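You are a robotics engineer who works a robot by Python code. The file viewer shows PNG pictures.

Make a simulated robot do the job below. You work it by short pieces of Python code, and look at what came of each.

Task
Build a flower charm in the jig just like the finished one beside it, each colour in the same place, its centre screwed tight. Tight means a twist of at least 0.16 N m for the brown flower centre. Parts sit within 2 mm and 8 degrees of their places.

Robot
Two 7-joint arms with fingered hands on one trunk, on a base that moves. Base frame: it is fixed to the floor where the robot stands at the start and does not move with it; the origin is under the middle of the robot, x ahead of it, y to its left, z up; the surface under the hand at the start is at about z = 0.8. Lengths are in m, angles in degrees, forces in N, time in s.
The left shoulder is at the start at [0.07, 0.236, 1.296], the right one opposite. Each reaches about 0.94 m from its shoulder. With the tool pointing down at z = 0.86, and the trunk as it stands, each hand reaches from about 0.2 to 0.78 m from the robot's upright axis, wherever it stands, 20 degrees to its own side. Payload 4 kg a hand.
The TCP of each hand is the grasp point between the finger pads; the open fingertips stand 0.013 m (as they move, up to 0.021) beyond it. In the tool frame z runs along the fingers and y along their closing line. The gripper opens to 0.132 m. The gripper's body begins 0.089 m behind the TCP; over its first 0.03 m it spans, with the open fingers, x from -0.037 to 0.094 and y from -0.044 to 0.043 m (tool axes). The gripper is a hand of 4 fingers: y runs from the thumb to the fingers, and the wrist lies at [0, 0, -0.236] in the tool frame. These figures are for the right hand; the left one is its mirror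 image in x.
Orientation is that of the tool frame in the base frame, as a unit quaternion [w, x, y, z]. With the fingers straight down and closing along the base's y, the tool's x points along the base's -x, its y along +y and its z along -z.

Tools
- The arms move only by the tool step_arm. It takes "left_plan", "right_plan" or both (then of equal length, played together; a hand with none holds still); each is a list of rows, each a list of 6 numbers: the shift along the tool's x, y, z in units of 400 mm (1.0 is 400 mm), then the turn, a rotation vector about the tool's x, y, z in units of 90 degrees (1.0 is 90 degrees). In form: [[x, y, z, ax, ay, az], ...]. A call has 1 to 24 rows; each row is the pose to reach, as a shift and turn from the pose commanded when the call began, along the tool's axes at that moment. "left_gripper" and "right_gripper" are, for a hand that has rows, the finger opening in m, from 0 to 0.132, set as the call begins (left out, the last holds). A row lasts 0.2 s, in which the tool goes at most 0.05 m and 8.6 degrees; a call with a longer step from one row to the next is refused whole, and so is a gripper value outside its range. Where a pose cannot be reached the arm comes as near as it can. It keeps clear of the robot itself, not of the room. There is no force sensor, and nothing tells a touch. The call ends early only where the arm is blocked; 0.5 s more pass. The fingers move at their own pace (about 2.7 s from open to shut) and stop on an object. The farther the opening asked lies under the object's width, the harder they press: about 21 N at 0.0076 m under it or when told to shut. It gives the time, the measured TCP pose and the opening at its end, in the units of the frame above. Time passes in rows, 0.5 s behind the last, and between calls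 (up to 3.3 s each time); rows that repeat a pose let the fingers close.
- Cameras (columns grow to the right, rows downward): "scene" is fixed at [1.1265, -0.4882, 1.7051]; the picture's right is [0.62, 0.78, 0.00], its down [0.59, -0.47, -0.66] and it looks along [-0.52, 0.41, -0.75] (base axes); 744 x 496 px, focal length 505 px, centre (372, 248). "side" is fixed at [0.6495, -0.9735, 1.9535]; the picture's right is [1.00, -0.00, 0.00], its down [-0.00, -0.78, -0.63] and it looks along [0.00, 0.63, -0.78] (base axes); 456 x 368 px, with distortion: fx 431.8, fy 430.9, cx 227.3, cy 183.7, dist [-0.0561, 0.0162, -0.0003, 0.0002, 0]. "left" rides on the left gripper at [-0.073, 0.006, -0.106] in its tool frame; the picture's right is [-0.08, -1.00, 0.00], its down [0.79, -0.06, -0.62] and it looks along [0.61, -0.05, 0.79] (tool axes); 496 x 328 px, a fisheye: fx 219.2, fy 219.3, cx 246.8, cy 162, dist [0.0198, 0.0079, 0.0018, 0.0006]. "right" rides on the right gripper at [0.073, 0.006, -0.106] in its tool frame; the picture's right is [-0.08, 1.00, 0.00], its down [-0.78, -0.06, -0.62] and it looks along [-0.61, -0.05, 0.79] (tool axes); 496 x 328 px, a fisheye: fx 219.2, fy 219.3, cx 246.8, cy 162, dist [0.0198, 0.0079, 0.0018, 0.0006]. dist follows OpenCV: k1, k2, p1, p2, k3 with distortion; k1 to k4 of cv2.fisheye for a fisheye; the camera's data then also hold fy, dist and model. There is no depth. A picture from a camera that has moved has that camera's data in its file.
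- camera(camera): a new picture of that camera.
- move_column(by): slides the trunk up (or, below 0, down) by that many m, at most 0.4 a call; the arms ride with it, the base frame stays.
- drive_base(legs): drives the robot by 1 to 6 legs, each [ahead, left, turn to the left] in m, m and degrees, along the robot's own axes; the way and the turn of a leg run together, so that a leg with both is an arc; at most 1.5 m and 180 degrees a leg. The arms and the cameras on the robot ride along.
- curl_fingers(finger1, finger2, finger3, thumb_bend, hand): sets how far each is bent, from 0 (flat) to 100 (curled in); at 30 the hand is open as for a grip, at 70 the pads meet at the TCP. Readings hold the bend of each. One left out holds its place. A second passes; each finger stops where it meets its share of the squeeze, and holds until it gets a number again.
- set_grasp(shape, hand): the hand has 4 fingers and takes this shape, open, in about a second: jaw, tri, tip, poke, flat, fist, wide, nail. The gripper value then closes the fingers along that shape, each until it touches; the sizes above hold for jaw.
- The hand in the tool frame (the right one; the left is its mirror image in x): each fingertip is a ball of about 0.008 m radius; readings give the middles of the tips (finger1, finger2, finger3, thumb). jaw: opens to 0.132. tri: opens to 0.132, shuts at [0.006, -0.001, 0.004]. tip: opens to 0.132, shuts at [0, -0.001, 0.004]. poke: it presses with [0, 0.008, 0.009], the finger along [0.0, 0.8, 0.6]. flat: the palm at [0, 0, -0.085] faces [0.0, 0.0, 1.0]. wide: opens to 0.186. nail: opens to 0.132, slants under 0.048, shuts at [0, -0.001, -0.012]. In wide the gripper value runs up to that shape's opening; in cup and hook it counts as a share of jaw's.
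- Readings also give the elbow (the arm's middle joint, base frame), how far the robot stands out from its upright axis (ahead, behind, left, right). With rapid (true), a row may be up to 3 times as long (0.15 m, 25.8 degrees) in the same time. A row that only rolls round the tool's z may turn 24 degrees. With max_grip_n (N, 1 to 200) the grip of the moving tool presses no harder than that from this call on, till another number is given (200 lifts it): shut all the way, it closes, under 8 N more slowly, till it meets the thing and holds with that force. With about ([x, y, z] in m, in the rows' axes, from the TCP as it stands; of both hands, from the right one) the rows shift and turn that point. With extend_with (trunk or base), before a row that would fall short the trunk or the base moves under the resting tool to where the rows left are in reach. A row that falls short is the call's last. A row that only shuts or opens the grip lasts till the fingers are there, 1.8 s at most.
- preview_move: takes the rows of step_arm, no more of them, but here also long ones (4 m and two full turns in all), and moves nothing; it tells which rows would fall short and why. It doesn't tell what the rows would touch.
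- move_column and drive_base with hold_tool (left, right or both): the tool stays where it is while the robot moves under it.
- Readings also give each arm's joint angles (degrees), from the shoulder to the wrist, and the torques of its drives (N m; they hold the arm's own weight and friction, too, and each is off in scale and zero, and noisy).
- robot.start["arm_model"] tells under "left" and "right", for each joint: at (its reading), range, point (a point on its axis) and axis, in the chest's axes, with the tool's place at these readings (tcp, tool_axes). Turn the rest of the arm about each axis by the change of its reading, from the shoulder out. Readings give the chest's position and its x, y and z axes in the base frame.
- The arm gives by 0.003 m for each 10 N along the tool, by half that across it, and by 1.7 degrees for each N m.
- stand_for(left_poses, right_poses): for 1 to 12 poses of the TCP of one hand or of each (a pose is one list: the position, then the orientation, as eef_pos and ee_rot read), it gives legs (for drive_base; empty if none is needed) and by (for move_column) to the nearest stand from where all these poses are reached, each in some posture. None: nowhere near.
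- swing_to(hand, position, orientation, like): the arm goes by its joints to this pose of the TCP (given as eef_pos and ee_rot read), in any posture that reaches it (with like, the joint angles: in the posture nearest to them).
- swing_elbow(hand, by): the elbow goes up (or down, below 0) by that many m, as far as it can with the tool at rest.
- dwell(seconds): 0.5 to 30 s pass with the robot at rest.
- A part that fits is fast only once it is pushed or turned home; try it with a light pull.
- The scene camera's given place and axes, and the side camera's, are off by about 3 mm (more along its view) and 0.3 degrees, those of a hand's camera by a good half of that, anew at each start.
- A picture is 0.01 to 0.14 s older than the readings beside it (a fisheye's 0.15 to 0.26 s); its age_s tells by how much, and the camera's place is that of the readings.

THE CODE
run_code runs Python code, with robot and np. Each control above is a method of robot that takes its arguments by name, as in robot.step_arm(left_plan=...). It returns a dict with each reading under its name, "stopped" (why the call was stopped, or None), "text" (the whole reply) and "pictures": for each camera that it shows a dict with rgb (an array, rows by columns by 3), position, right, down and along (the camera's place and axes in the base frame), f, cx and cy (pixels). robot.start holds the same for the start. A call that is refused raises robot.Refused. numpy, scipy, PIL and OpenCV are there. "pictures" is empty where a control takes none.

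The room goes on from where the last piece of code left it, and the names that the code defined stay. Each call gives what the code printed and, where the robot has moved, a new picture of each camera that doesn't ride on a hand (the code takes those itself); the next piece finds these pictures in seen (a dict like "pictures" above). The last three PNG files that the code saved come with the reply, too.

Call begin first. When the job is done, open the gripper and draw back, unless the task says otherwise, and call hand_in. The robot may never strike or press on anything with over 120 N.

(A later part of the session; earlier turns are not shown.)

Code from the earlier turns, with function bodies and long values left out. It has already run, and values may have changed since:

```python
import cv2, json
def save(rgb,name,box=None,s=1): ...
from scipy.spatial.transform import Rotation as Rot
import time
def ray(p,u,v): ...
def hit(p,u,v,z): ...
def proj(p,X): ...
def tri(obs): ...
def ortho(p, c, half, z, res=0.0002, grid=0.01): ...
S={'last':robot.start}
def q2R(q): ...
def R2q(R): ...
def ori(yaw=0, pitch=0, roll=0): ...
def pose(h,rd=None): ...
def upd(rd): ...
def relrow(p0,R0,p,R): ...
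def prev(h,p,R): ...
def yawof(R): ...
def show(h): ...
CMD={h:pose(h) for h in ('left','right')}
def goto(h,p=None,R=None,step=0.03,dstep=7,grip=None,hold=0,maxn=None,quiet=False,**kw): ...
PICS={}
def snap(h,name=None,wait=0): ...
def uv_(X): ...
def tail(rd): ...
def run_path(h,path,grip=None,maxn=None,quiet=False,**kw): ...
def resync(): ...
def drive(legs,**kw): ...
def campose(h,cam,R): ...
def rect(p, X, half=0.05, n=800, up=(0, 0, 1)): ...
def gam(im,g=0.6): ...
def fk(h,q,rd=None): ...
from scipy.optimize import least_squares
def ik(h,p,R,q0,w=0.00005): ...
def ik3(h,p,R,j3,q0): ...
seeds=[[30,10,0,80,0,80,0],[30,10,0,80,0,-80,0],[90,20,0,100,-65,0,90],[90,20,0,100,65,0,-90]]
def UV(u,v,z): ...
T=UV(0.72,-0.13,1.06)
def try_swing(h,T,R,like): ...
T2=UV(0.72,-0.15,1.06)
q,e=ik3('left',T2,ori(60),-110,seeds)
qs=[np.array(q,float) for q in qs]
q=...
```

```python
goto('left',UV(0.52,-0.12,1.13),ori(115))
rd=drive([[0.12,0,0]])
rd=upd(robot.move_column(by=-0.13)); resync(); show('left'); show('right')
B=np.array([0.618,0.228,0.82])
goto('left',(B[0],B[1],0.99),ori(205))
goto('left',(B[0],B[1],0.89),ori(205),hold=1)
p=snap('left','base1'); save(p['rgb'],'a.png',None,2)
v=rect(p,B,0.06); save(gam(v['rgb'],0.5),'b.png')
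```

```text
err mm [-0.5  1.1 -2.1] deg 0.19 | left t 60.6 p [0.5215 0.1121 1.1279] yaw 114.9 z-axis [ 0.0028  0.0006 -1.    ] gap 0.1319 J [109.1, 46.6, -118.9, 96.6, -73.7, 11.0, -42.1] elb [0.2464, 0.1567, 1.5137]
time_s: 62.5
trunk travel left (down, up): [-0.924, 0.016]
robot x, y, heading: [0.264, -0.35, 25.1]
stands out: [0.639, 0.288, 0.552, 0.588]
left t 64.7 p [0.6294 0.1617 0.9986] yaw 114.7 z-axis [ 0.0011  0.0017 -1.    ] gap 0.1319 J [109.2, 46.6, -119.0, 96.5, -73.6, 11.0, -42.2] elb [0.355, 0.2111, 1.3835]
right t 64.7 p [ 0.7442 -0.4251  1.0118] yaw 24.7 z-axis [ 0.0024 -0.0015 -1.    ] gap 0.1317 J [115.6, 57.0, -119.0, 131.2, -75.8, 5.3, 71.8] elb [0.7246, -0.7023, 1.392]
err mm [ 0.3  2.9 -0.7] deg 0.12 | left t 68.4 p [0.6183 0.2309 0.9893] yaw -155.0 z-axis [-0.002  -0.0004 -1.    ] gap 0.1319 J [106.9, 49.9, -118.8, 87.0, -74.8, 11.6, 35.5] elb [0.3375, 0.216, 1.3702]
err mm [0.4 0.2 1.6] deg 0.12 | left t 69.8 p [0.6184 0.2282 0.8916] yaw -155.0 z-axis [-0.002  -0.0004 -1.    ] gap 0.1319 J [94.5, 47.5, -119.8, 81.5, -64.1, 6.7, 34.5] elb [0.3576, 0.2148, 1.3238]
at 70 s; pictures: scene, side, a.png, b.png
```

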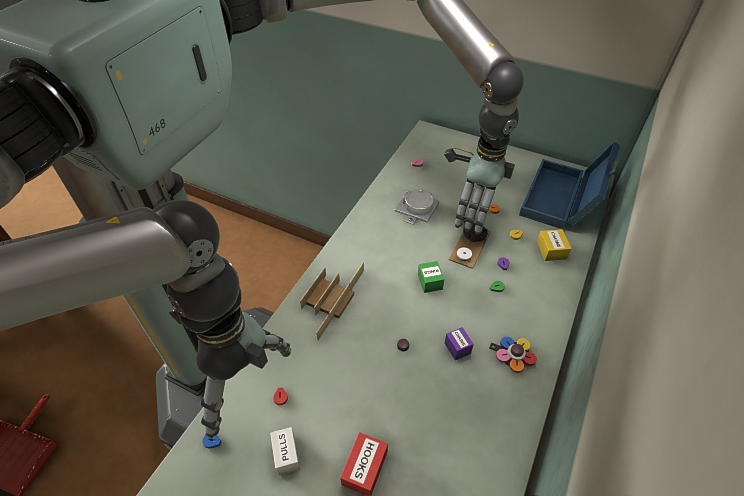

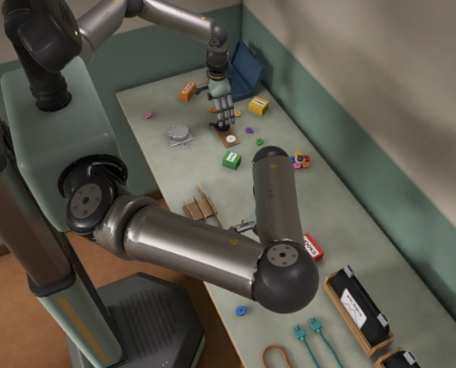

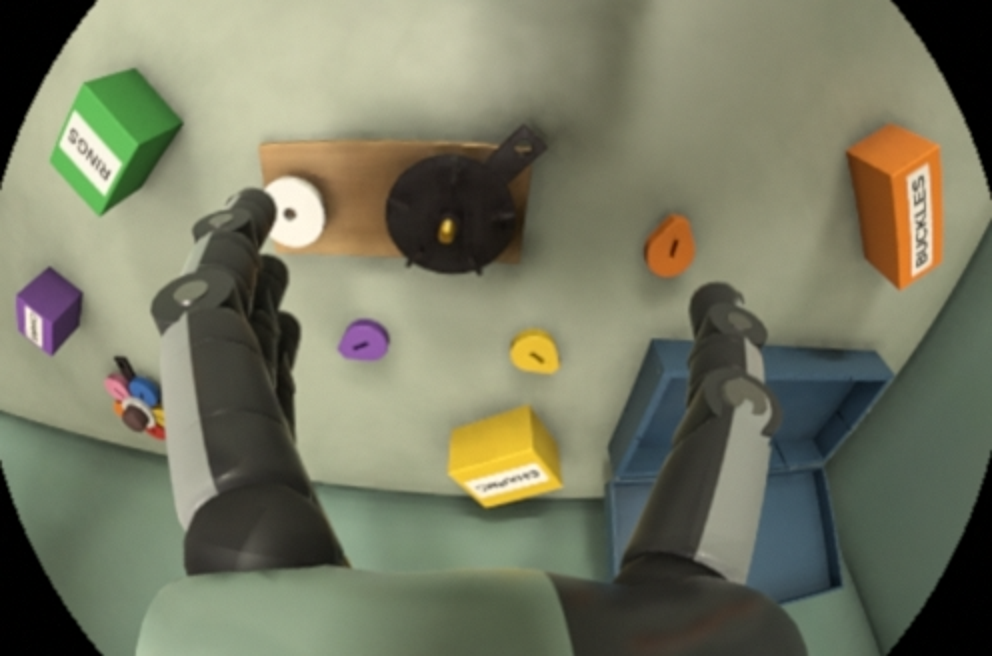

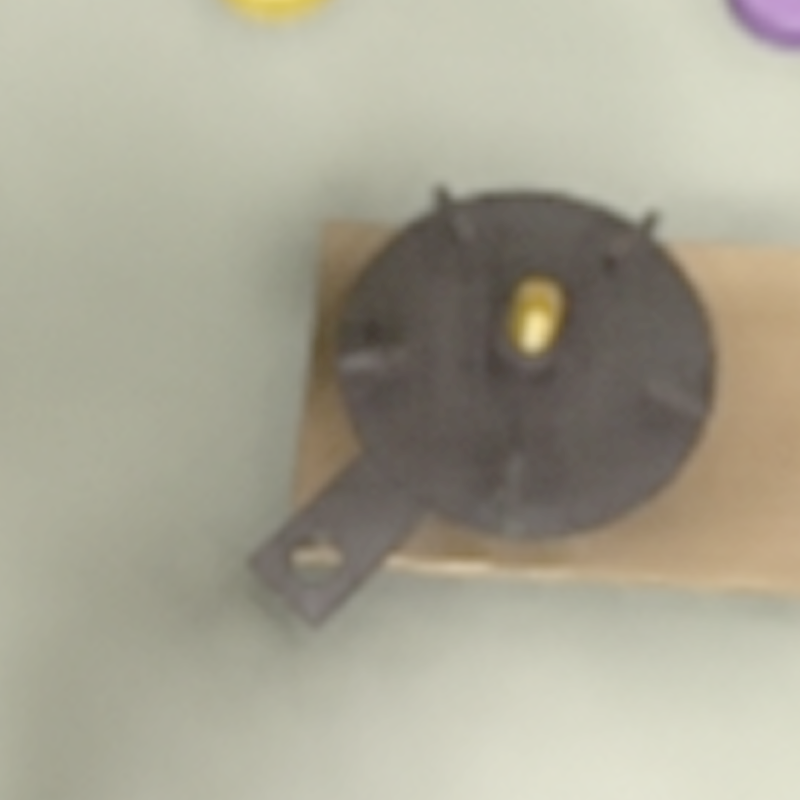

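```python
def gyaw(h,p,yaw,pitch=0,**kw):
    # go with explicit yaw unwrapping
    y0=S.get('yaw_'+h); p0,R0=CMD[h]
    if p is None: p=p0
    p=np.array(p,float); step=kw.pop('step',0.03); hold=kw.pop('hold',1); dstep=kw.pop('dstep',7)
    tilt0=ori(y0).inv()*R0; tilt1=ori(yaw).inv()*ori(yaw,pitch); dt=(tilt0.inv()*tilt1).as_rotvec(degrees=True)
    n=int(max(1,np.ceil(np.linalg.norm(p-p0)/step),np.ceil(np.hypot(yaw-y0,np.linalg.norm(dt))/dstep)))
    path=[(p0+(p-p0)*i/n,ori(y0+(yaw-y0)*i/n)*tilt0*Rot.from_rotvec(dt*i/n,degrees=True)) for i in range(1,n+1)]
    path+= [path[-1]]*hold
    S['yaw_'+h]=yaw
    return run_path(h,path,**kw)
def snap(h,name=None,wait=0):
    if wait: upd(robot.dwell(seconds=wait))
    p=robot.camera(camera=h)['pictures'][h]
    p['rd']=S['last']; p['cmd']=CMD[h]
    if name: PICS[name]=p
    return p
PICS['base1']['cmd']=CMD['left']
S['yaw_left']=205
ims=[]
views=[(250,0,0.875,0.02),(295,0,0.875,0.0),(250,25,0.875,-0.02),(205,35,0.875,-0.02),(160,0,0.875,0.03),(160,30,0.875,-0.01),(115,0,0.875,0.02),(70,0,0.88,0.0),(25,0,0.88,0.0)]
for i,(yaw,pit,z,off) in enumerate(views):
    x=ori(yaw).apply([1,0,0]); P=np.array([B[0],B[1],z])+off*x
    gyaw('left',P,yaw,pit)
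    p=snap('left','base%d'%(i+2)); ims.append(gam(rect(p,B,0.05,400)['rgb'],0.5))
save(np.vstack([np.hstack(ims[i:i+3]) for i in (0,3,6)]),'a.png')
```

```text
err mm [1.4 1.  0.2] deg 0.46 | left t 71.7 p [0.6262 0.2478 0.8752] yaw -109.7 z-axis [-0.0049 -0.0035 -1.    ] gap 0.1319 J [87.2, 46.7, -110.8, 73.3, -67.5, 4.6, 72.9] elb [0.3636, 0.213, 1.2967]
err mm [ 1.1  0.4 -1.1] deg 0.32 | left t 73.5 p [0.6191 0.2284 0.8739] yaw -64.7 z-axis [ 0.  0. -1.] gap 0.1319 J [81.4, 48.9, -101.5, 77.2, -71.2, -1.7, 118.6] elb [0.349, 0.2152, 1.2813]
err mm [0.7 1.5 0.1] deg 0.23 | left t 75.6 p [0.6119 0.2107 0.8751] yaw -109.8 z-axis [ 0.141   0.3973 -0.9068] gap 0.1319 J [83.9, 49.0, -112.0, 100.0, -66.7, -33.5, 95.7] elb [0.3474, 0.2166, 1.2923]
err mm [ 0.2  1.1 -0.4] deg 0.34 | left t 77.6 p [0.6001 0.2206 0.8746] yaw -155.1 z-axis [ 0.5161  0.2392 -0.8224] gap 0.1319 J [86.2, 70.8, -124.4, 111.3, -21.5, -31.7, 22.8] elb [0.2163, 0.2386, 1.298]
err mm [ 1.3 -0.   0.2] deg 0.14 | left t 80.0 p [0.6475 0.2177 0.8752] yaw 160.1 z-axis [-0.0003 -0.002  -1.    ] gap 0.1319 J [93.4, 40.5, -124.7, 75.6, -58.7, 10.1, -7.8] elb [0.3938, 0.1977, 1.3303]
err mm [ 0.5 -0.1  0.5] deg 0.19 | left t 81.6 p [0.6091 0.2313 0.8755] yaw 160.1 z-axis [ 0.4686 -0.1685 -0.8672] gap 0.1319 J [87.1, 69.5, -120.5, 93.2, -28.8, 8.1, -20.6] elb [0.2276, 0.242, 1.3084]
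err mm [ 1.2  0.2 -0.9] deg 0.20 | left t 83.8 p [0.6277 0.2101 0.8741] yaw 115.2 z-axis [-0.0017  0.0011 -1.    ] gap 0.1319 J [95.9, 43.2, -127.5, 82.1, -57.4, 8.5, -50.1] elb [0.3797, 0.2072, 1.3357]
err mm [1.2 0.7 1.1] deg 0.12 | left t 85.5 p [0.6192 0.2287 0.8811] yaw 70.0 z-axis [ 0.0011 -0.0016 -1.    ] gap 0.1319 J [96.0, 45.1, -126.8, 80.7, -58.3, 9.2, -98.3] elb [0.3674, 0.2116, 1.3384]
err mm [ 1.5  0.6 -2.2] deg 0.27 | left t 87.5 p [0.6195 0.2286 0.8778] yaw 25.1 z-axis [-0.0028  0.0035 -1.    ] gap 0.1319 J [97.3, 44.9, -128.1, 81.4, -58.0, 9.5, -142.5] elb [0.3702, 0.2097, 1.335]
at 87 s; pictures: scene, side, a.png
```

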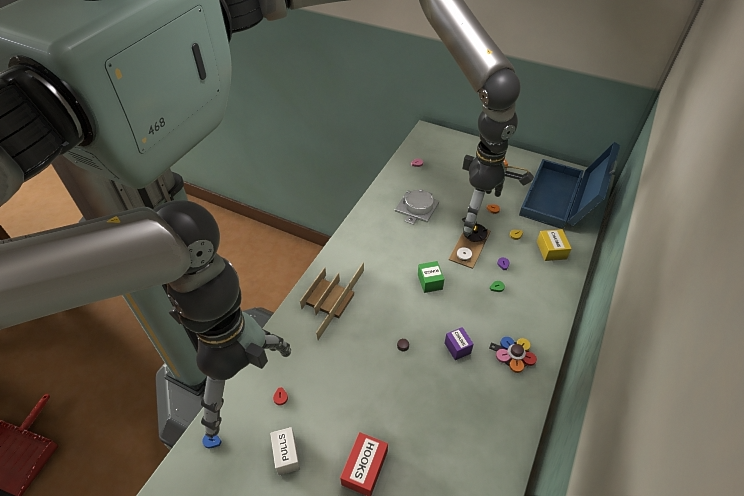

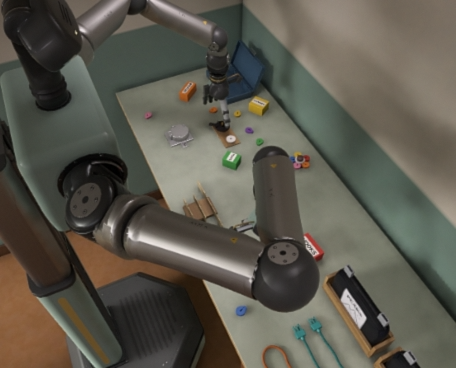

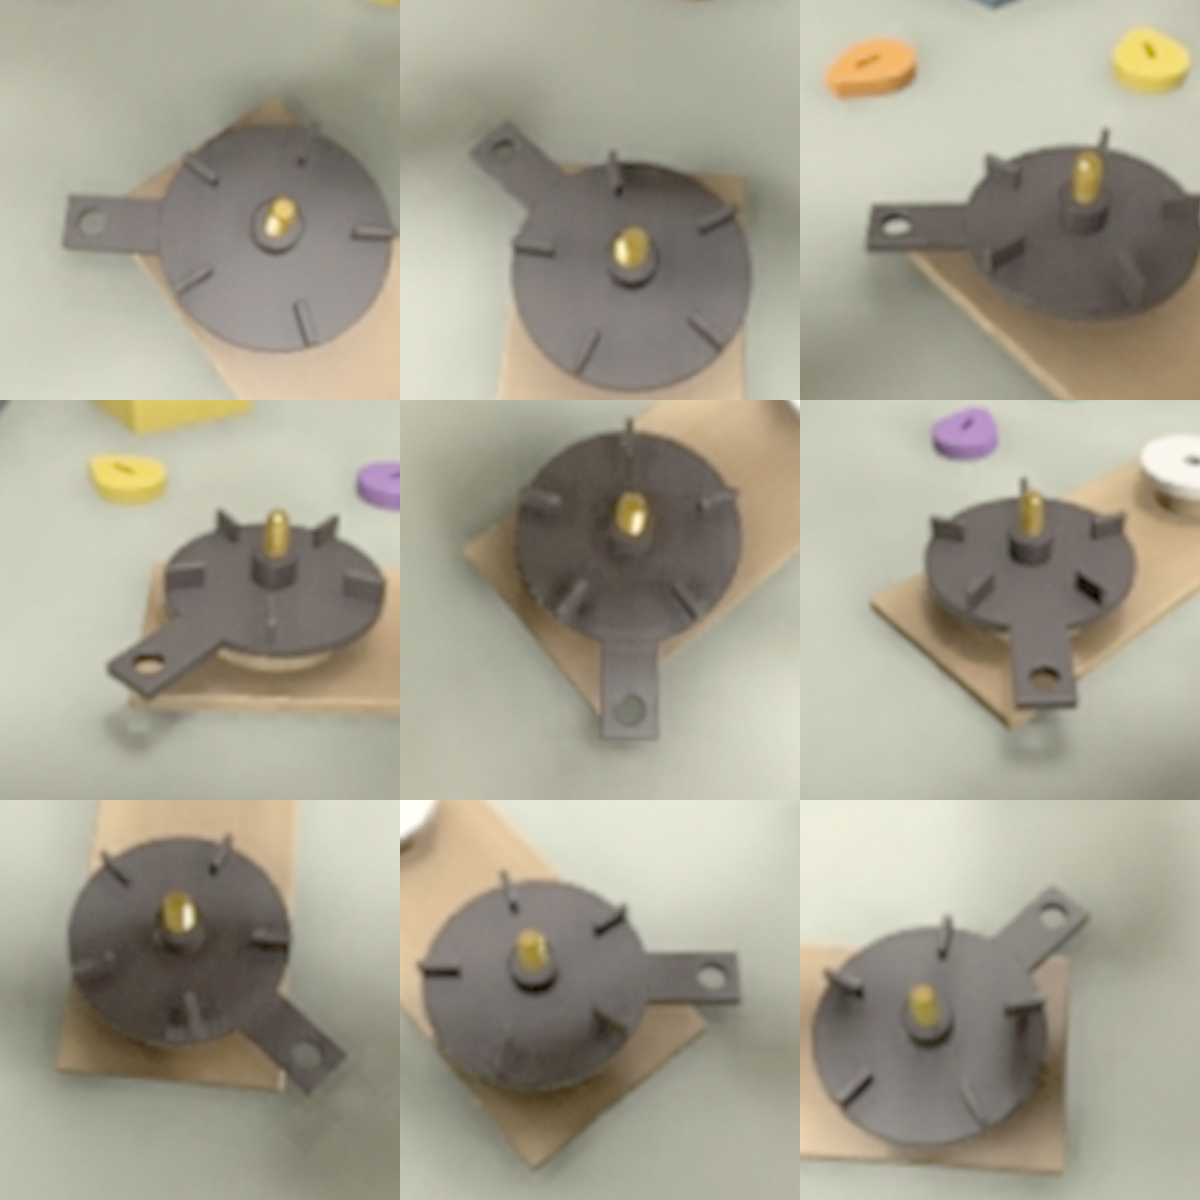

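```python
from scipy.ndimage import map_coordinates
def camT(p):
    M_=np.array([p['right'],p['down'],p['along']]).T
    return np.array(p['position'],float),Rot.from_matrix(M_)
# nominal camera in tool frame
def nominal(h,names):
    ts=[];Rs=[]
    for n in names:
        p=PICS[n]; tp,tR=pose(h,p['rd']); cp,cR=camT(p)
        ts.append(tR.inv().apply(cp-tp)); Rs.append(tR.inv()*cR)
    Rs=Rot.concatenate(Rs); Rm=Rs.mean()
    print(np.mean(ts,0),np.std(ts,0)*1000,np.degrees((Rm.inv()*Rs).magnitude()).max())
    return np.mean(ts,0),Rm
names=['base%d'%i for i in range(1,11)]
NOM={'left':nominal('left',names),'right':nominal('right',['jig1','model1','model2','model3','cen1','red1'])}
def withpose(p,cp,cR):
    q=dict(p); m=cR.as_matrix(); q['position']=np.array(cp); q['right']=m[:,0]; q['down']=m[:,1]; q['along']=m[:,2]; return q
def toolpose(p,h='left'):
    # precise tool reading recovered from the camera's data
    cp,cR=camT(p); tR=cR*NOM[h][1].inv(); return cp-tR.apply(NOM[h][0]),tR
def edge_measure(img,uv,nr,rng=3.0):
    s=np.arange(-rng-0.75,rng+0.76,0.25)
    P=uv[:,None,:]+s[None,:,None]*nr[:,None,:]
    tg=np.stack([-nr[:,1],nr[:,0]],1); prof=0
    for a in (-0.5,0,0.5):
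        Q=(P+a*tg[:,None,:]).astype(np.float32)
        prof=prof+cv2.remap(img,Q[...,0],Q[...,1],cv2.INTER_CUBIC)/3
    g=np.linalg.norm(prof[:,6:]-prof[:,:-6],axis=2); ss=s[3:-3]
    w=np.exp(-0.5*(ss/(rng*1.2))**2)
    k=np.clip(np.argmax(g*w,1),2,len(ss)-3); i=np.arange(len(k))
    a,b,c=g[i,k-2],g[i,k],g[i,k+2]
    den=a-2*b+c; d=np.where(den<-1e-6,0.5*(a-c)/np.minimum(den,-1e-6),0)*0.5
    off=ss[k]+np.clip(d,-0.5,0.5)
    return off,b,prof
def fimg(p):
    if 'f32' not in p: p['f32']=np.ascontiguousarray(p['rgb']).astype(np.float32)
    return p['f32']
def petal_outline(Rr=0.013,L=0.0185,w=0.004):
    # local x points from the tip to the round end; origin at circle centre
    d=np.hypot(L,w); a0=np.arctan2(w,-L)-np.arccos(Rr/d)
    a=np.linspace(-a0,a0,36); P=[np.stack([Rr*np.cos(a),Rr*np.sin(a)],1)]; N=[np.stack([np.cos(a),np.sin(a)],1)]
    s=np.linspace(0.15,0.85,7)[:,None]
    for sg in (1,-1):
        A=np.array([Rr*np.cos(a0),sg*Rr*np.sin(a0)]); Bq=np.array([-L,sg*w]); P.append(A+(Bq-A)*s); N.append(np.tile([np.cos(a0),sg*np.sin(a0)],(7,1)))
    P.append(np.stack([np.full(4,-L),np.linspace(-0.6,0.6,4)*w],1)); N.append(np.tile([-1,0],(4,1)))
    return np.vstack(P),np.vstack(N)
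def circle_outline(r,n=48):
    a=np.arange(n)*2*np.pi/n; N=np.stack([np.cos(a),np.sin(a)],1); return r*N,N
def prism_sil(cam,out,pos,R,h,mode='sil'):
    # pos = centre of the top face; returns 3D silhouette points and outward normals
    P,N=out; P3=R.apply(np.c_[P,np.zeros(len(P))])+pos; N3=R.apply(np.c_[N,np.zeros(len(P))]); up=R.apply([0,0,1])
    facing=((cam-P3)*N3).sum(1)>0
    if mode=='sil': P3=P3-np.outer(facing*h,up)
    return P3,N3,np.cross(up,N3),facing
def img_normals(p,P3,N3,T3):
    uv=proj(p,P3); t=proj(p,P3+1e-4*T3)-uv; t/=np.linalg.norm(t,axis=1)[:,None]
    n=np.stack([t[:,1],-t[:,0]],1); sg=np.sign(((proj(p,P3+1e-4*N3)-uv)*n).sum(1)); return uv,n*sg[:,None]
def Rz(a): return Rot.from_euler('z',a,degrees=True)
ims=[]
for n,c in (('base1',(0.592,0.322)),('base1',(0.688,0.298)),('base1',(0.731,0.205)),('base7',(0.768,0.146)),('base6',(0.655,0.154)),('base6',(0.62,0.222))):
    ims.append(ortho(PICS[n],c,0.04,0.808 if c[0] not in (0.655,0.62) else 0.817,0.0002))
save(np.vstack([np.hstack(ims[:3]),np.hstack(ims[3:])]),'a.png')
```

```text
[-0.0729  0.0058 -0.107 ] [1.0271 0.7793 1.0596] 0.22152005786650966
[ 0.073   0.0054 -0.1064] [0.2717 0.7461 0.575 ] 0.25859509891019283
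at 87 s; pictures: a.png
```

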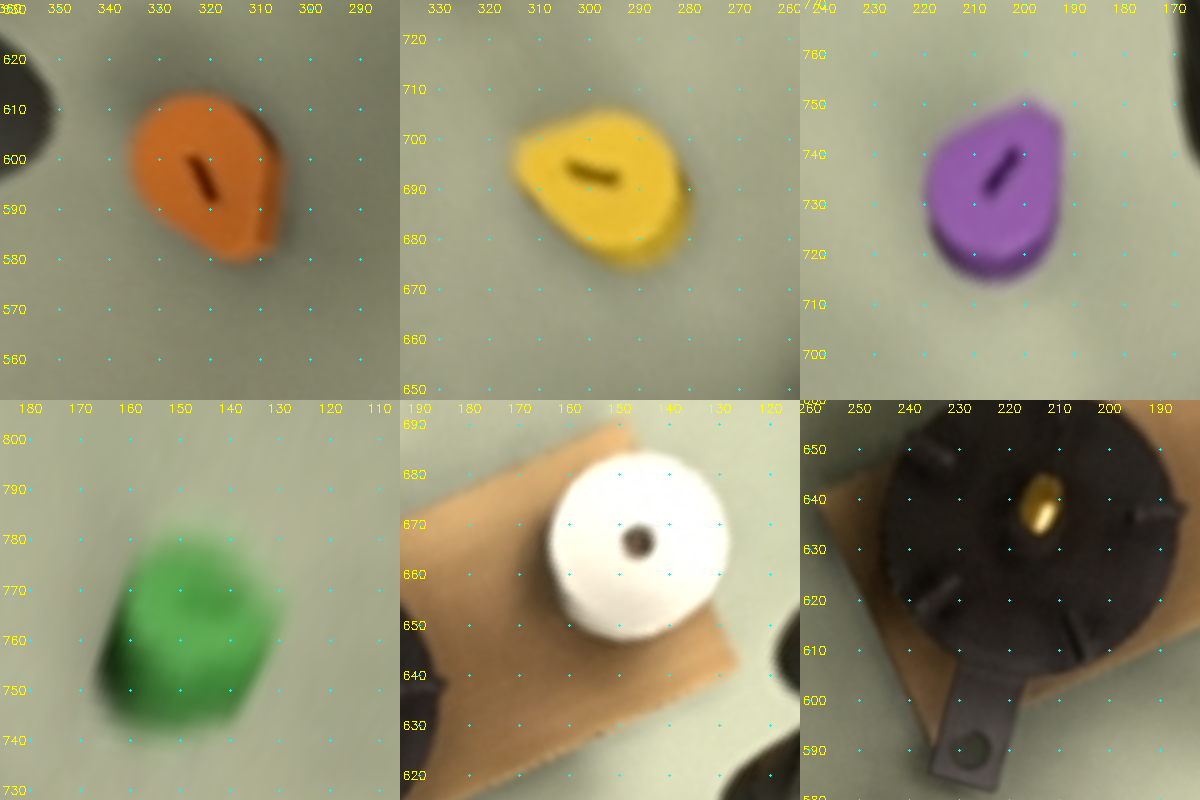

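```python
NOM['left']=(np.array([-0.073,0.006,-0.106]),NOM['left'][1]); NOM['right']=(np.array([0.073,0.006,-0.106]),NOM['right'][1])
for n in names:
    p=PICS[n]; tp,tR=toolpose(p); rp,rR=pose('left',p['rd']); cp,cR=p['cmd']
    print(n,'cam-cmd',np.round((tp-cp)*1000,1),np.round((tR*cR.inv()).as_rotvec(degrees=True),2),' read-cmd',np.round((rp-cp)*1000,1),np.round((rR*cR.inv()).as_rotvec(degrees=True),2),p['age_s'])
for i in range(3):
    p=snap('left'); print(p['position'],p['along'],p['age_s'])
rd=upd(robot.dwell(seconds=1)); print(pose('left')[0])
p=snap('left'); print(p['position'],p['along'],p['age_s'])
```

```text
base1 cam-cmd [0.9 1.5 1.6] [-0.07  0.24 -0.08]  read-cmd [0.4 0.2 1.6] [-0.02  0.11 -0.04] 0.212
base2 cam-cmd [1.3 1.1 0.9] [-0.15  0.3   0.23]  read-cmd [1.4 1.  0.2] [-0.2   0.28  0.3 ] 0.205
base3 cam-cmd [1.5 0.7 0.9] [0.04 0.01 0.33]  read-cmd [ 1.1  0.4 -1.1] [-0.   -0.    0.32] 0.213
base4 cam-cmd [1.6 0.2 1. ] [-0.    0.03  0.13]  read-cmd [0.7 1.5 0.1] [-0.02  0.14  0.18] 0.223
base5 cam-cmd [1.8 0.9 0.6] [-0.18  0.23 -0.16]  read-cmd [ 0.2  1.1 -0.4] [-0.17  0.28 -0.08] 0.216
base6 cam-cmd [2.7 1.5 1.7] [-0.04  0.02  0.15]  read-cmd [ 1.3 -0.   0.2] [-0.11  0.02  0.08] 0.228
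base7 cam-cmd [2.  0.4 0.4] [0.21 0.09 0.17]  read-cmd [ 0.5 -0.1  0.5] [0.1  0.1  0.12] 0.202
base8 cam-cmd [0.5 1.  1. ] [0.09 0.22 0.05]  read-cmd [ 1.2  0.2 -0.9] [0.06 0.1  0.16] 0.213
base9 cam-cmd [2.  1.5 1.3] [-0.09  0.07  0.15]  read-cmd [1.2 0.7 1.1] [-0.09 -0.07  0.05] 0.204
base10 cam-cmd [3.2 0.4 0.8] [0.01 0.12 0.17]  read-cmd [ 1.5  0.6 -2.2] [0.2  0.16 0.07] 0.23
[0.6849 0.2649 0.9867] [-0.5381 -0.3037 -0.7863] 0.23
[0.6849 0.2649 0.9867] [-0.5381 -0.3037 -0.7863] 0.23
[0.6849 0.2649 0.9867] [-0.5381 -0.3037 -0.7863] 0.23
[0.6195 0.2287 0.8778]
[0.6848 0.2651 0.9867] [-0.5376 -0.305  -0.7861] 0.202
at 88 s; pictures: scene, side
```

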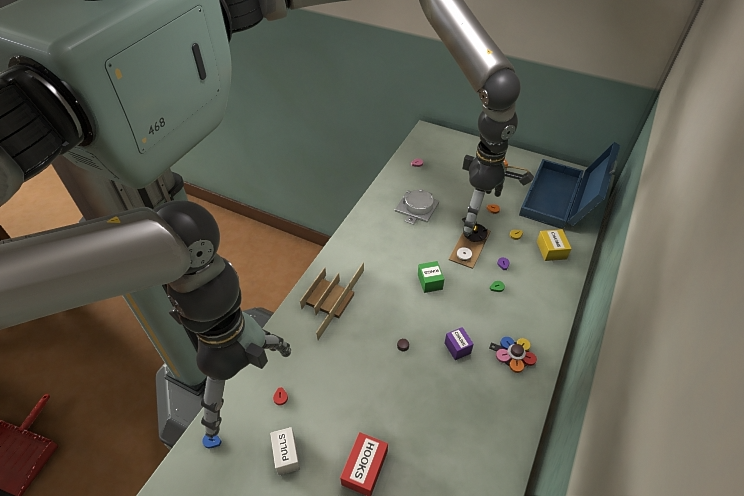

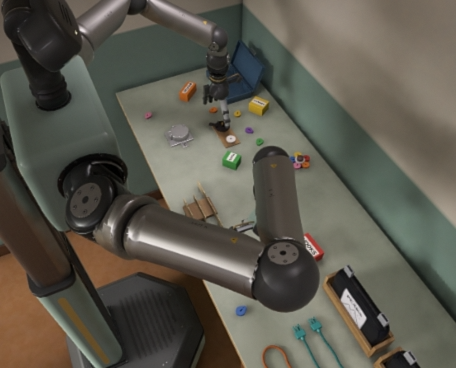

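```python
st=np.stack([PICS[n]['rgb'].astype(float).mean(2) for n in names])
fm=(np.percentile(st,80,axis=0)<105).astype(np.uint8); fm[284:,:]=1
fm=cv2.morphologyEx(fm,cv2.MORPH_CLOSE,np.ones((15,15),np.uint8)); fm=cv2.dilate(fm,np.ones((11,11),np.uint8))
FM={'jaw':fm}
def valid_px(uv,mask=None):
    u=np.clip(np.round(uv[:,0]).astype(int),0,495); v=np.clip(np.round(uv[:,1]).astype(int),0,327)
    ok=(uv[:,0]>5)&(uv[:,0]<490)&(uv[:,1]>5)&(uv[:,1]<322)&(np.hypot(uv[:,0]-247,uv[:,1]-162)<235)
    if mask is not None: ok&=mask[v,u]==0
    return ok
def corr(p,c,h='left'):
    # c: rotvec(deg) in camera axes, shift (m) in tool axes
    cp,cR=camT(p); tR=cR*NOM[h][1].inv()
    return withpose(p,cp+tR.apply(c[3:6]),cR*Rot.from_rotvec(c[:3],degrees=True))
def base_outline(Rb=0.028,Lt=0.052,wt=0.007):
    a=np.radians(np.linspace(22,338,50)); N=[np.stack([np.cos(a),np.sin(a)],1)]; P=[Rb*N[0]]
    s=np.linspace(0.2,0.9,8)
    for sg in (1,-1):
        P.append(np.stack([Rb+(Lt-Rb)*s,np.full(8,sg*wt)],1)); N.append(np.tile([0,sg],(8,1)))
    P.append(np.stack([np.full(5,Lt),np.linspace(-0.7,0.7,5)*wt],1)); N.append(np.tile([1,0],(5,1)))
    return np.vstack(P),np.vstack(N)
class Fit:
    def __init__(s,par,scale,objs,views,camf,prior=None):
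        s.par=dict(par); s.scale=scale; s.objs=objs; s.views=views; s.camf=camf; s.prior=prior or {}; s.par0=dict(par)
    def measure(s,rng,mask=None,ming=12,maxd=0.3):
        s.obs=[]
        for vi,p0 in enumerate(s.views):
            p=s.camf(s.par,vi,p0)
            for on,of in s.objs.items():
                o=of(s.par,p,vi)
                if o is None: continue
                P3,N3,T3=o[:3]
                if np.linalg.norm(P3.mean(0)-p['position'])>maxd: continue
                uv,nr=img_normals(p,P3,N3,T3); ok=valid_px(uv,mask)
                if len(o)>4: ok&=o[4]
                if ok.sum()<4: continue
                off,g,_=edge_measure(fimg(p0),uv,nr,rng); ok&=(g>ming)&(abs(off)<rng-0.3)
                if ok.sum()<4: continue
                s.obs.append((vi,on,ok,(uv+off[:,None]*nr)[ok],nr[ok],o[3]))
    def res(s,par,split=False):
        cams={}; out=[]
        for vi,on,ok,uv,nr,facing in s.obs:
            if vi not in cams: cams[vi]=s.camf(par,vi,s.views[vi])
            P3=s.objs[on](par,cams[vi],vi)[0][ok]
            out.append(((proj(cams[vi],P3)-uv)*nr).sum(1))
        if split: return out
        pr=[(par[k]-s.par0[k])/v*0.3 for k,v in s.prior.items()]
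        return np.concatenate(out+[np.array(pr)])
    def solve(s,free,fs=0.3):
        sc=np.array([s.scale(k) for k in free]); x0=np.array([s.par[k] for k in free])
        def f(x):
            par=dict(s.par); par.update(zip(free,x0+x*sc)); return s.res(par)
        def jac(x):
            r=f(x); return np.stack([(f(x+0.01*e)-r)/0.01 for e in np.eye(len(x))],1)
        r=least_squares(f,np.zeros(len(free)),jac=jac,loss='cauchy',f_scale=fs,max_nfev=12)
        s.par.update(zip(free,x0+r.x*sc)); s.rms=1.48*np.median(abs(r.fun)); s.n=len(r.fun)
        try: s.sd=dict(zip(free,np.sqrt(np.diag(np.linalg.pinv(r.jac.T@r.jac)))*sc*max(s.rms,0.1)*2))
        except Exception: s.sd={}
    def report(s,keys=None):
        print('rms %.3f n %d |'%(s.rms,s.n),' '.join('%s=%.2f(%.2f)'%(k,s.par[k]*(1 if s.scale(k)>0.01 else 1000),s.sd.get(k,0)*(1 if s.scale(k)>0.01 else 1000)) for k in (keys or s.sd)))
    def draw(s,vi,X,half=0.03,n=400,g=0.6):
        p=s.camf(s.par,vi,s.views[vi]); v=rect(p,X,half,n); im=gam(v['rgb'],g).copy()
        for on,of in s.objs.items():
            o=of(s.par,p,vi)
            if o is None: continue
            for u in proj(v,o[0]):
                if abs(u).max()<5000: cv2.circle(im,(int(u[0]*16),int(u[1]*16)),16,(0,255,255),-1,cv2.LINE_AA,4)
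        return im
def scale(k): return 0.3 if (k.endswith('_a') or '_r' in k and k[-1] in 'xyz' and k[-2]=='r') else 0.001
par=dict(c_rx=0,c_ry=0,c_rz=0,c_x=0,c_y=0,c_z=0,zt=0.80,pR=0.013,pL=0.0185,pw=0.004,ph=0.008,
 orange_x=0.599,orange_y=0.321,orange_a=28,yellow_x=0.692,yellow_y=0.295,yellow_a=-100,purple_x=0.733,purple_y=0.206,purple_a=147,green_x=0.767,green_y=0.149,green_a=80,
 w_x=0.663,w_y=0.147,w_z=0.823,wR=0.0165,wh=0.004,b_x=0.629,b_y=0.217,b_z=0.823,b_a=164,bR=0.028,bL=0.051,bw=0.007,bh=0.003)
def pet(nm): return lambda q,p,vi: prism_sil(p['position'],petal_outline(q['pR'],q['pL'],q['pw']),np.array([q[nm+'_x'],q[nm+'_y'],q['zt']+q['ph']]),Rz(q[nm+'_a']),q['ph'])
objs={nm:pet(nm) for nm in ('orange','yellow','purple','green')}
objs['w']=lambda q,p,vi: prism_sil(p['position'],circle_outline(q['wR']),np.array([q['w_x'],q['w_y'],q['w_z']]),Rz(0),q['wh'])
objs['b']=lambda q,p,vi: prism_sil(p['position'],base_outline(q['bR'],q['bL'],q['bw']),np.array([q['b_x'],q['b_y'],q['b_z']]),Rz(q['b_a']),q['bh'])
camf=lambda q,vi,p: corr(p,np.array([q[k] for k in ('c_rx','c_ry','c_rz','c_x','c_y','c_z')]))
F=Fit(par,scale,objs,[PICS[n] for n in names],camf)
t0=time.time()
posk=[k for k in par if k[-2:] in('_x','_y','_a','_z') and not k.startswith('c_')]+['zt']
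F.measure(6,fm); F.solve(posk,2); F.report()
F.measure(5,fm); F.solve(posk+['c_rx','c_ry','c_rz','c_x','c_y','c_z'],1); F.report()
print(time.time()-t0)
save(np.vstack([np.hstack([F.draw(i+j,(0.65,0.235,0.81),0.12,500) for i in (0,1)]) for j in (0,4)]),'a.png')
```

```text
rms 1.281 n 2247 | orange_x=599.74(0.32) orange_y=323.08(0.39) orange_a=22.90(3.37) yellow_x=692.10(0.35) yellow_y=297.19(0.32) yellow_a=-107.95(3.37) purple_x=732.72(0.38) purple_y=207.77(0.28) purple_a=141.82(3.31) green_x=771.49(0.47) green_y=148.01(0.39) green_a=66.79(3.64) w_x=664.70(0.31) w_y=147.44(0.25) w_z=821.45(0.37) b_x=632.63(0.31) b_y=215.86(0.36) b_z=820.77(0.49) b_a=164.43(0.70) zt=800.44(0.28)
rms 0.863 n 2221 | orange_x=600.10(0.50) orange_y=323.55(0.48) orange_a=23.60(2.67) yellow_x=692.58(0.48) yellow_y=296.94(0.48) yellow_a=-100.04(2.87) purple_x=732.53(0.47) purple_y=207.56(0.53) purple_a=144.16(2.81) green_x=770.76(0.79) green_y=147.54(0.75) green_a=68.69(3.38) w_x=664.13(0.42) w_y=147.39(0.42) w_z=821.11(0.51) b_x=633.32(0.30) b_y=215.28(0.32) b_z=820.47(0.71) b_a=163.68(0.69) zt=800.88(0.44) c_rx=-0.56(0.11) c_ry=0.01(0.21) c_rz=0.36(0.18) c_x=-1.59(0.43) c_y=-0.28(0.62) c_z=1.13(0.81)
22.40944004058838
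at 88 s; pictures: a.png
```

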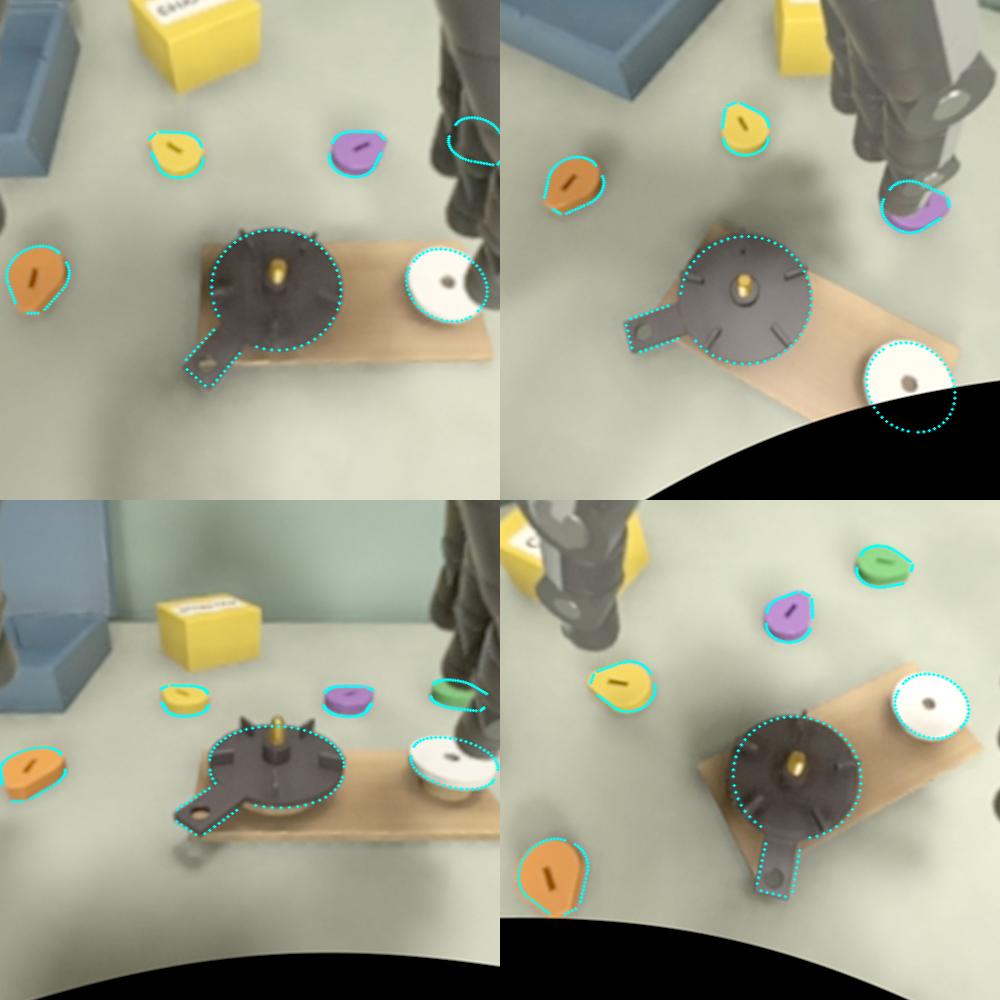

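```python
ck=['c_rx','c_ry','c_rz','c_x','c_y','c_z']; shp=['pR','pL','pw','ph','wR','wh','bR','bL','bw','bh']
F.measure(3.5,fm); F.solve(posk+ck+shp,0.6); F.report()
def vcorr(p,q,vi):
    if 'v%d_x'%vi not in q: return p
    cp,cR=camT(p); d=np.array([q['v%d_%s'%(vi,k)] for k in ('x','y','z')]); r_=np.array([q['v%d_%s'%(vi,k)] for k in ('rx','ry','rz')])
    return withpose(p,cp+d,Rot.from_rotvec(r_,degrees=True)*cR)
F.camf=lambda q,vi,p: vcorr(corr(p,np.array([q[k] for k in ck])),q,vi)
vk=[]
for vi in range(len(names)):
    for k in ('x','y','z','rx','ry','rz'):
        key='v%d_%s'%(vi,k); F.par[key]=0; F.par0[key]=0; F.prior[key]=0.0008 if len(k)==1 else 0.1; vk.append(key)
t0=time.time()
F.measure(3,fm); F.solve(posk+ck+shp+vk,0.5); F.report(posk+ck+shp)
print(time.time()-t0)
for vi in range(len(names)): print(vi,[round(F.par['v%d_%s'%(vi,k)]*(1000 if len(k)==1 else 1),2) for k in ('x','y','z','rx','ry','rz')])
```

```text
rms 0.674 n 2233 | orange_x=600.31(0.47) orange_y=324.18(1.04) orange_a=23.09(2.00) yellow_x=693.04(0.84) yellow_y=297.02(0.82) yellow_a=-103.40(2.48) purple_x=732.98(1.19) purple_y=207.04(0.50) purple_a=144.84(2.45) green_x=771.44(1.68) green_y=146.54(1.07) green_a=68.80(3.15) w_x=664.37(0.54) w_y=146.67(0.91) w_z=820.38(0.60) b_x=633.22(0.28) b_y=215.74(0.31) b_z=820.01(0.86) b_a=164.90(0.60) zt=801.03(0.47) c_rx=-0.52(0.09) c_ry=-0.20(0.19) c_rz=0.43(0.14) c_x=-2.04(0.82) c_y=-1.04(0.56) c_z=-0.13(1.82) pR=12.97(0.22) pL=18.94(0.43) pw=3.78(0.39) ph=7.59(0.37) wR=17.11(0.31) wh=3.16(0.97) bR=29.07(0.52) bL=52.27(0.77) bw=6.29(0.43) bh=3.08(1.45)
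rms 0.203 n 2285 | orange_x=599.78(1.14) orange_y=324.35(3.45) orange_a=23.89(0.52) yellow_x=692.36(2.50) yellow_y=297.51(2.52) yellow_a=-104.86(0.70) purple_x=733.14(3.92) purple_y=207.80(1.09) purple_a=144.13(0.60) green_x=771.89(5.31) green_y=147.74(3.07) green_a=68.65(0.65) w_x=664.61(1.56) w_y=147.54(2.97) w_z=822.49(1.83) b_x=633.34(0.57) b_y=216.16(0.67) b_z=821.86(1.84) b_a=164.93(0.32) zt=802.73(1.94) c_rx=-0.45(0.07) c_ry=-0.06(0.22) c_rz=0.25(0.22) c_x=-1.37(2.38) c_y=-0.96(0.66) c_z=-1.54(6.22) pR=13.13(0.47) pL=19.14(0.69) pw=3.78(0.16) ph=7.17(0.27) wR=16.99(0.61) wh=3.90(0.26) bR=29.03(1.05) bL=51.86(1.86) bw=6.62(0.25) bh=3.12(0.31)
41.01270413398743
0 [np.float64(0.02), np.float64(0.23), np.float64(-0.55), np.float64(0.04), np.float64(0.05), np.float64(-0.01)]
1 [np.float64(-0.09), np.float64(-0.2), np.float64(0.31), np.float64(-0.03), np.float64(-0.1), np.float64(0.07)]
2 [np.float64(-0.3), np.float64(-0.75), np.float64(-0.24), np.float64(0.07), np.float64(0.08), np.float64(-1.33)]
3 [np.float64(0.42), np.float64(0.48), np.float64(0.4), np.float64(-0.04), np.float64(0.1), np.float64(0.3)]
4 [np.float64(-0.03), np.float64(-0.33), np.float64(0.87), np.float64(-0.06), np.float64(0.12), np.float64(0.12)]
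5 [np.float64(-0.06), np.float64(-1.25), np.float64(-0.51), np.float64(0.07), np.float64(-0.0), np.float64(-0.07)]
6 [np.float64(-0.66), np.float64(1.01), np.float64(0.89), np.float64(-0.22), np.float64(-0.06), np.float64(-0.03)]
7 [np.float64(0.93), np.float64(-0.03), np.float64(-0.19), np.float64(0.12), np.float64(0.02), np.float64(-0.03)]
8 [np.float64(-0.46), np.float64(0.19), np.float64(-0.28), np.float64(-0.07), np.float64(0.16), np.float64(0.99)]
9 [np.float64(0.42), np.float64(0.32), np.float64(-0.29), np.float64(0.06), np.float64(0.08), np.float64(-0.17)]
at 88 s; pictures: none, as the robot has not moved
```

```python
B=np.array([0.6333,0.216,0.822])
views=[(25,0,0.87,0.02),(70,0,0.92,0.02),(115,0,0.87,0.0),(150,25,0.87,-0.02),(165,0,0.865,0.01),(205,0,0.93,0.04),(205,0,0.865,0.03),(230,25,0.87,-0.01),(260,0,0.87,0.0),(300,0,0.90,0.03),(205,-12,0.90,0.06)]
names2=[]
for i,(yaw,pit,z,off) in enumerate(views):
    x=ori(yaw).apply([1,0,0]); P=np.array([B[0],B[1],z])+off*x
    gyaw('left',P,yaw,pit,quiet=True)
    p=snap('left','bb%d'%i,wait=1.5); names2.append('bb%d'%i)
    tp,tR=toolpose(p); cp,cR=p['cmd']; print(i,np.round((tp-cp)*1000,1),np.round((tR*cR.inv()).as_rotvec(degrees=True),2))
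par={k:v for k,v in F.par.items() if not k.startswith('v')}
F2=Fit(par,scale,objs,[PICS[n] for n in names2],F.camf)
F2.measure(4,fm); F2.solve(posk+ck,0.6); F2.measure(3,fm); F2.solve(posk+ck+shp,0.4); F2.report()
```

```text
0 [3.4 0.2 0.8] [0.03 0.19 0.16]
1 [ 2.8  2.5 -0.5] [-0.27  0.17 -0.19]
2 [ 2.2 -1.  -0.3] [-0.05  0.19 -0.1 ]
3 [ 1.1  2.8 -1.1] [-0.17  0.19  0.11]
4 [0.9 2.5 1.1] [-0.04 -0.02 -0.01]
5 [2.7 0.1 1.6] [-0.11  0.09  0.3 ]
6 [2.8 0.7 0.7] [-0.16  0.    0.09]
7 [2.7 1.2 3.1] [-0.14 -0.02  0.01]
8 [2.1 0.1 0.8] [-0.33  0.12  0.11]
9 [ 1.7  1.  -0.3] [-0.03  0.04 -0.14]
10 [1.1 1.9 3.1] [0.07 0.4  0.18]
rms 0.695 n 2533 | orange_x=598.62(0.75) orange_y=326.44(0.55) orange_a=31.86(3.13) yellow_x=692.59(0.53) yellow_y=297.89(0.60) yellow_a=-104.17(2.82) purple_x=733.09(0.54) purple_y=208.34(0.67) purple_a=145.48(2.52) green_x=771.97(0.80) green_y=147.31(0.96) green_a=69.52(3.09) w_x=664.65(0.50) w_y=147.39(0.36) w_z=820.91(0.75) b_x=633.26(0.25) b_y=216.41(0.27) b_z=822.37(0.85) b_a=164.46(0.55) zt=803.01(0.72) c_rx=-0.79(0.12) c_ry=-0.07(0.28) c_rz=0.47(0.27) c_x=-3.27(0.55) c_y=-0.76(0.70) c_z=-1.62(1.05) pR=13.32(0.20) pL=19.29(0.42) pw=3.87(0.45) ph=6.50(0.70) wR=17.26(0.17) wh=1.36(0.79) bR=29.10(0.27) bL=51.70(0.49) bw=6.85(0.26) bh=3.08(1.07)
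at 125 s; pictures: scene, side
```

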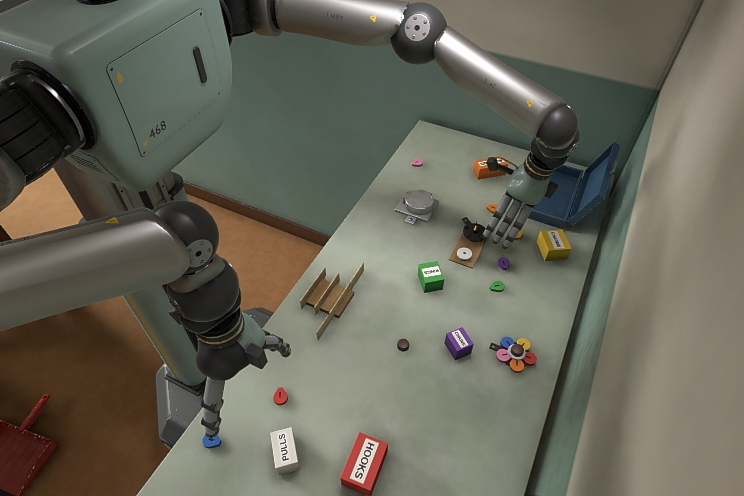

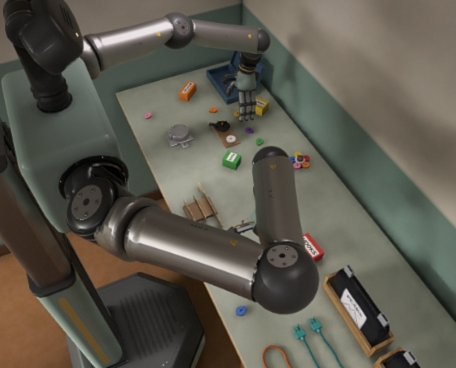

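```python
def frompose(p,tp,tR,h='left'):
    return withpose(p,tp+tR.apply(NOM[h][0]),tR*NOM[h][1])
def viewvars(F,sp,sr):
    vk=[]
    for vi in range(len(F.views)):
        for k in ('x','y','z','rx','ry','rz'):
            key='v%d_%s'%(vi,k); F.par[key]=0; F.par0[key]=0; F.prior[key]=sp if len(k)==1 else sr; vk.append(key)
    return vk
vs=[frompose(PICS[n],*PICS[n]['cmd']) for n in names2]
par=dict(F2.par); 
F3=Fit(par,scale,objs,vs,F.camf)
F3.measure(6,fm); F3.solve(posk+ck,1); F3.measure(3,fm); F3.solve(posk+ck+shp,0.4); F3.report()
vk=viewvars(F3,0.0006,0.12)
F3.measure(3,fm); F3.solve(posk+ck+shp+vk,0.4); F3.report(posk+ck+shp)
for vi in range(len(names2)):
    p=PICS[names2[vi]]; tp,tR=toolpose(p); rp,rR=pose('left',p['rd']); cp,cR=p['cmd']
    print(vi,np.array([round(F3.par['v%d_%s'%(vi,k)]*(1000 if len(k)==1 else 1),2) for k in ('x','y','z','rx','ry','rz')]),'camdata',np.round((tp-cp)*1000,1),'read',np.round((rp-cp)*1000,1))
```

```text
rms 0.524 n 2538 | orange_x=597.09(0.46) orange_y=322.03(0.40) orange_a=23.81(2.03) yellow_x=688.91(0.39) yellow_y=296.59(0.39) yellow_a=-105.64(2.09) purple_x=729.70(0.32) purple_y=208.19(0.37) purple_a=144.52(1.79) green_x=768.47(0.47) green_y=149.20(0.57) green_a=69.48(1.89) w_x=662.27(0.28) w_y=148.35(0.26) w_z=818.52(0.48) b_x=631.35(0.22) b_y=215.74(0.19) b_z=817.01(0.54) b_a=165.16(0.40) zt=798.90(0.39) c_rx=-0.41(0.09) c_ry=0.23(0.17) c_rz=-0.23(0.16) c_x=-1.43(0.40) c_y=-0.81(0.43) c_z=3.74(0.66) pR=13.08(0.08) pL=18.98(0.25) pw=3.71(0.30) ph=6.91(0.31) wR=16.77(0.13) wh=2.09(0.67) bR=28.85(0.23) bL=51.14(0.36) bw=6.86(0.22) bh=2.91(0.80)
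rms 0.177 n 2590 | orange_x=595.67(0.88) orange_y=322.39(1.29) orange_a=24.93(0.49) yellow_x=687.89(0.92) yellow_y=296.83(1.03) yellow_a=-103.89(0.53) purple_x=729.46(1.22) purple_y=208.44(0.63) purple_a=144.90(0.57) green_x=768.46(1.70) green_y=149.37(1.16) green_a=69.53(0.62) w_x=662.12(0.62) w_y=148.03(0.92) w_z=820.07(2.23) b_x=630.40(0.41) b_y=215.38(0.34) b_z=819.21(2.23) b_a=165.34(0.32) zt=800.47(2.24) c_rx=-0.30(0.07) c_ry=0.56(0.22) c_rz=-0.32(0.24) c_x=-1.79(0.78) c_y=-0.18(0.49) c_z=1.05(3.11) pR=13.15(0.16) pL=19.09(0.24) pw=3.73(0.08) ph=6.87(0.12) wR=16.94(0.20) wh=1.05(0.20) bR=28.91(0.35) bL=51.58(0.62) bw=6.96(0.09) bh=2.69(0.22)
0 [ 0.4   0.15 -0.06 -0.01  0.54  0.05] camdata [3.4 0.2 0.8] read [ 3.2  0.1 -0.1]
1 [ 2.43 -0.06 -0.41 -0.1   0.7  -0.47] camdata [ 2.8  2.5 -0.5] read [ 2.3  0.8 -1.1]
2 [-0.16 -1.84 -0.26 -0.    0.4  -0.25] camdata [ 2.2 -1.  -0.3] read [ 2.   0.1 -0.7]
3 [-0.97  0.51 -0.76 -0.06  0.04  0.01] camdata [ 1.1  2.8 -1.1] read [ 0.   2.2 -1. ]
4 [ 0.02 -0.2  -0.42 -0.02 -0.07 -0.06] camdata [0.9 2.5 1.1] read [ 2.3  0.9 -0.5]
5 [ 0.67 -0.98  0.27  0.07  0.02  0.11] camdata [2.7 0.1 1.6] read [ 2.5  0.2 -0.1]
6 [ 0.2  -0.26  0.38 -0.13  0.02  0.13] camdata [2.8 0.7 0.7] read [ 0.9  0.4 -0.5]
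7 [0.15 0.49 1.13 0.   0.18 0.  ] camdata [2.7 1.2 3.1] read [ 1.4  1.3 -0.1]
8 [-0.06  0.47  0.34 -0.12  0.14  0.  ] camdata [2.1 0.1 0.8] read [ 1.4  0.2 -0.8]
9 [-1.65 -0.18 -0.19  0.04  0.05 -0.35] camdata [ 1.7  1.  -0.3] read [ 1.2  1.2 -1. ]
10 [-0.61  0.14  0.37 -0.02  0.02  0.02] camdata [1.1 1.9 3.1] read [-0.4  1.5  0. ]
at 125 s; pictures: none, as the robot has not moved
```

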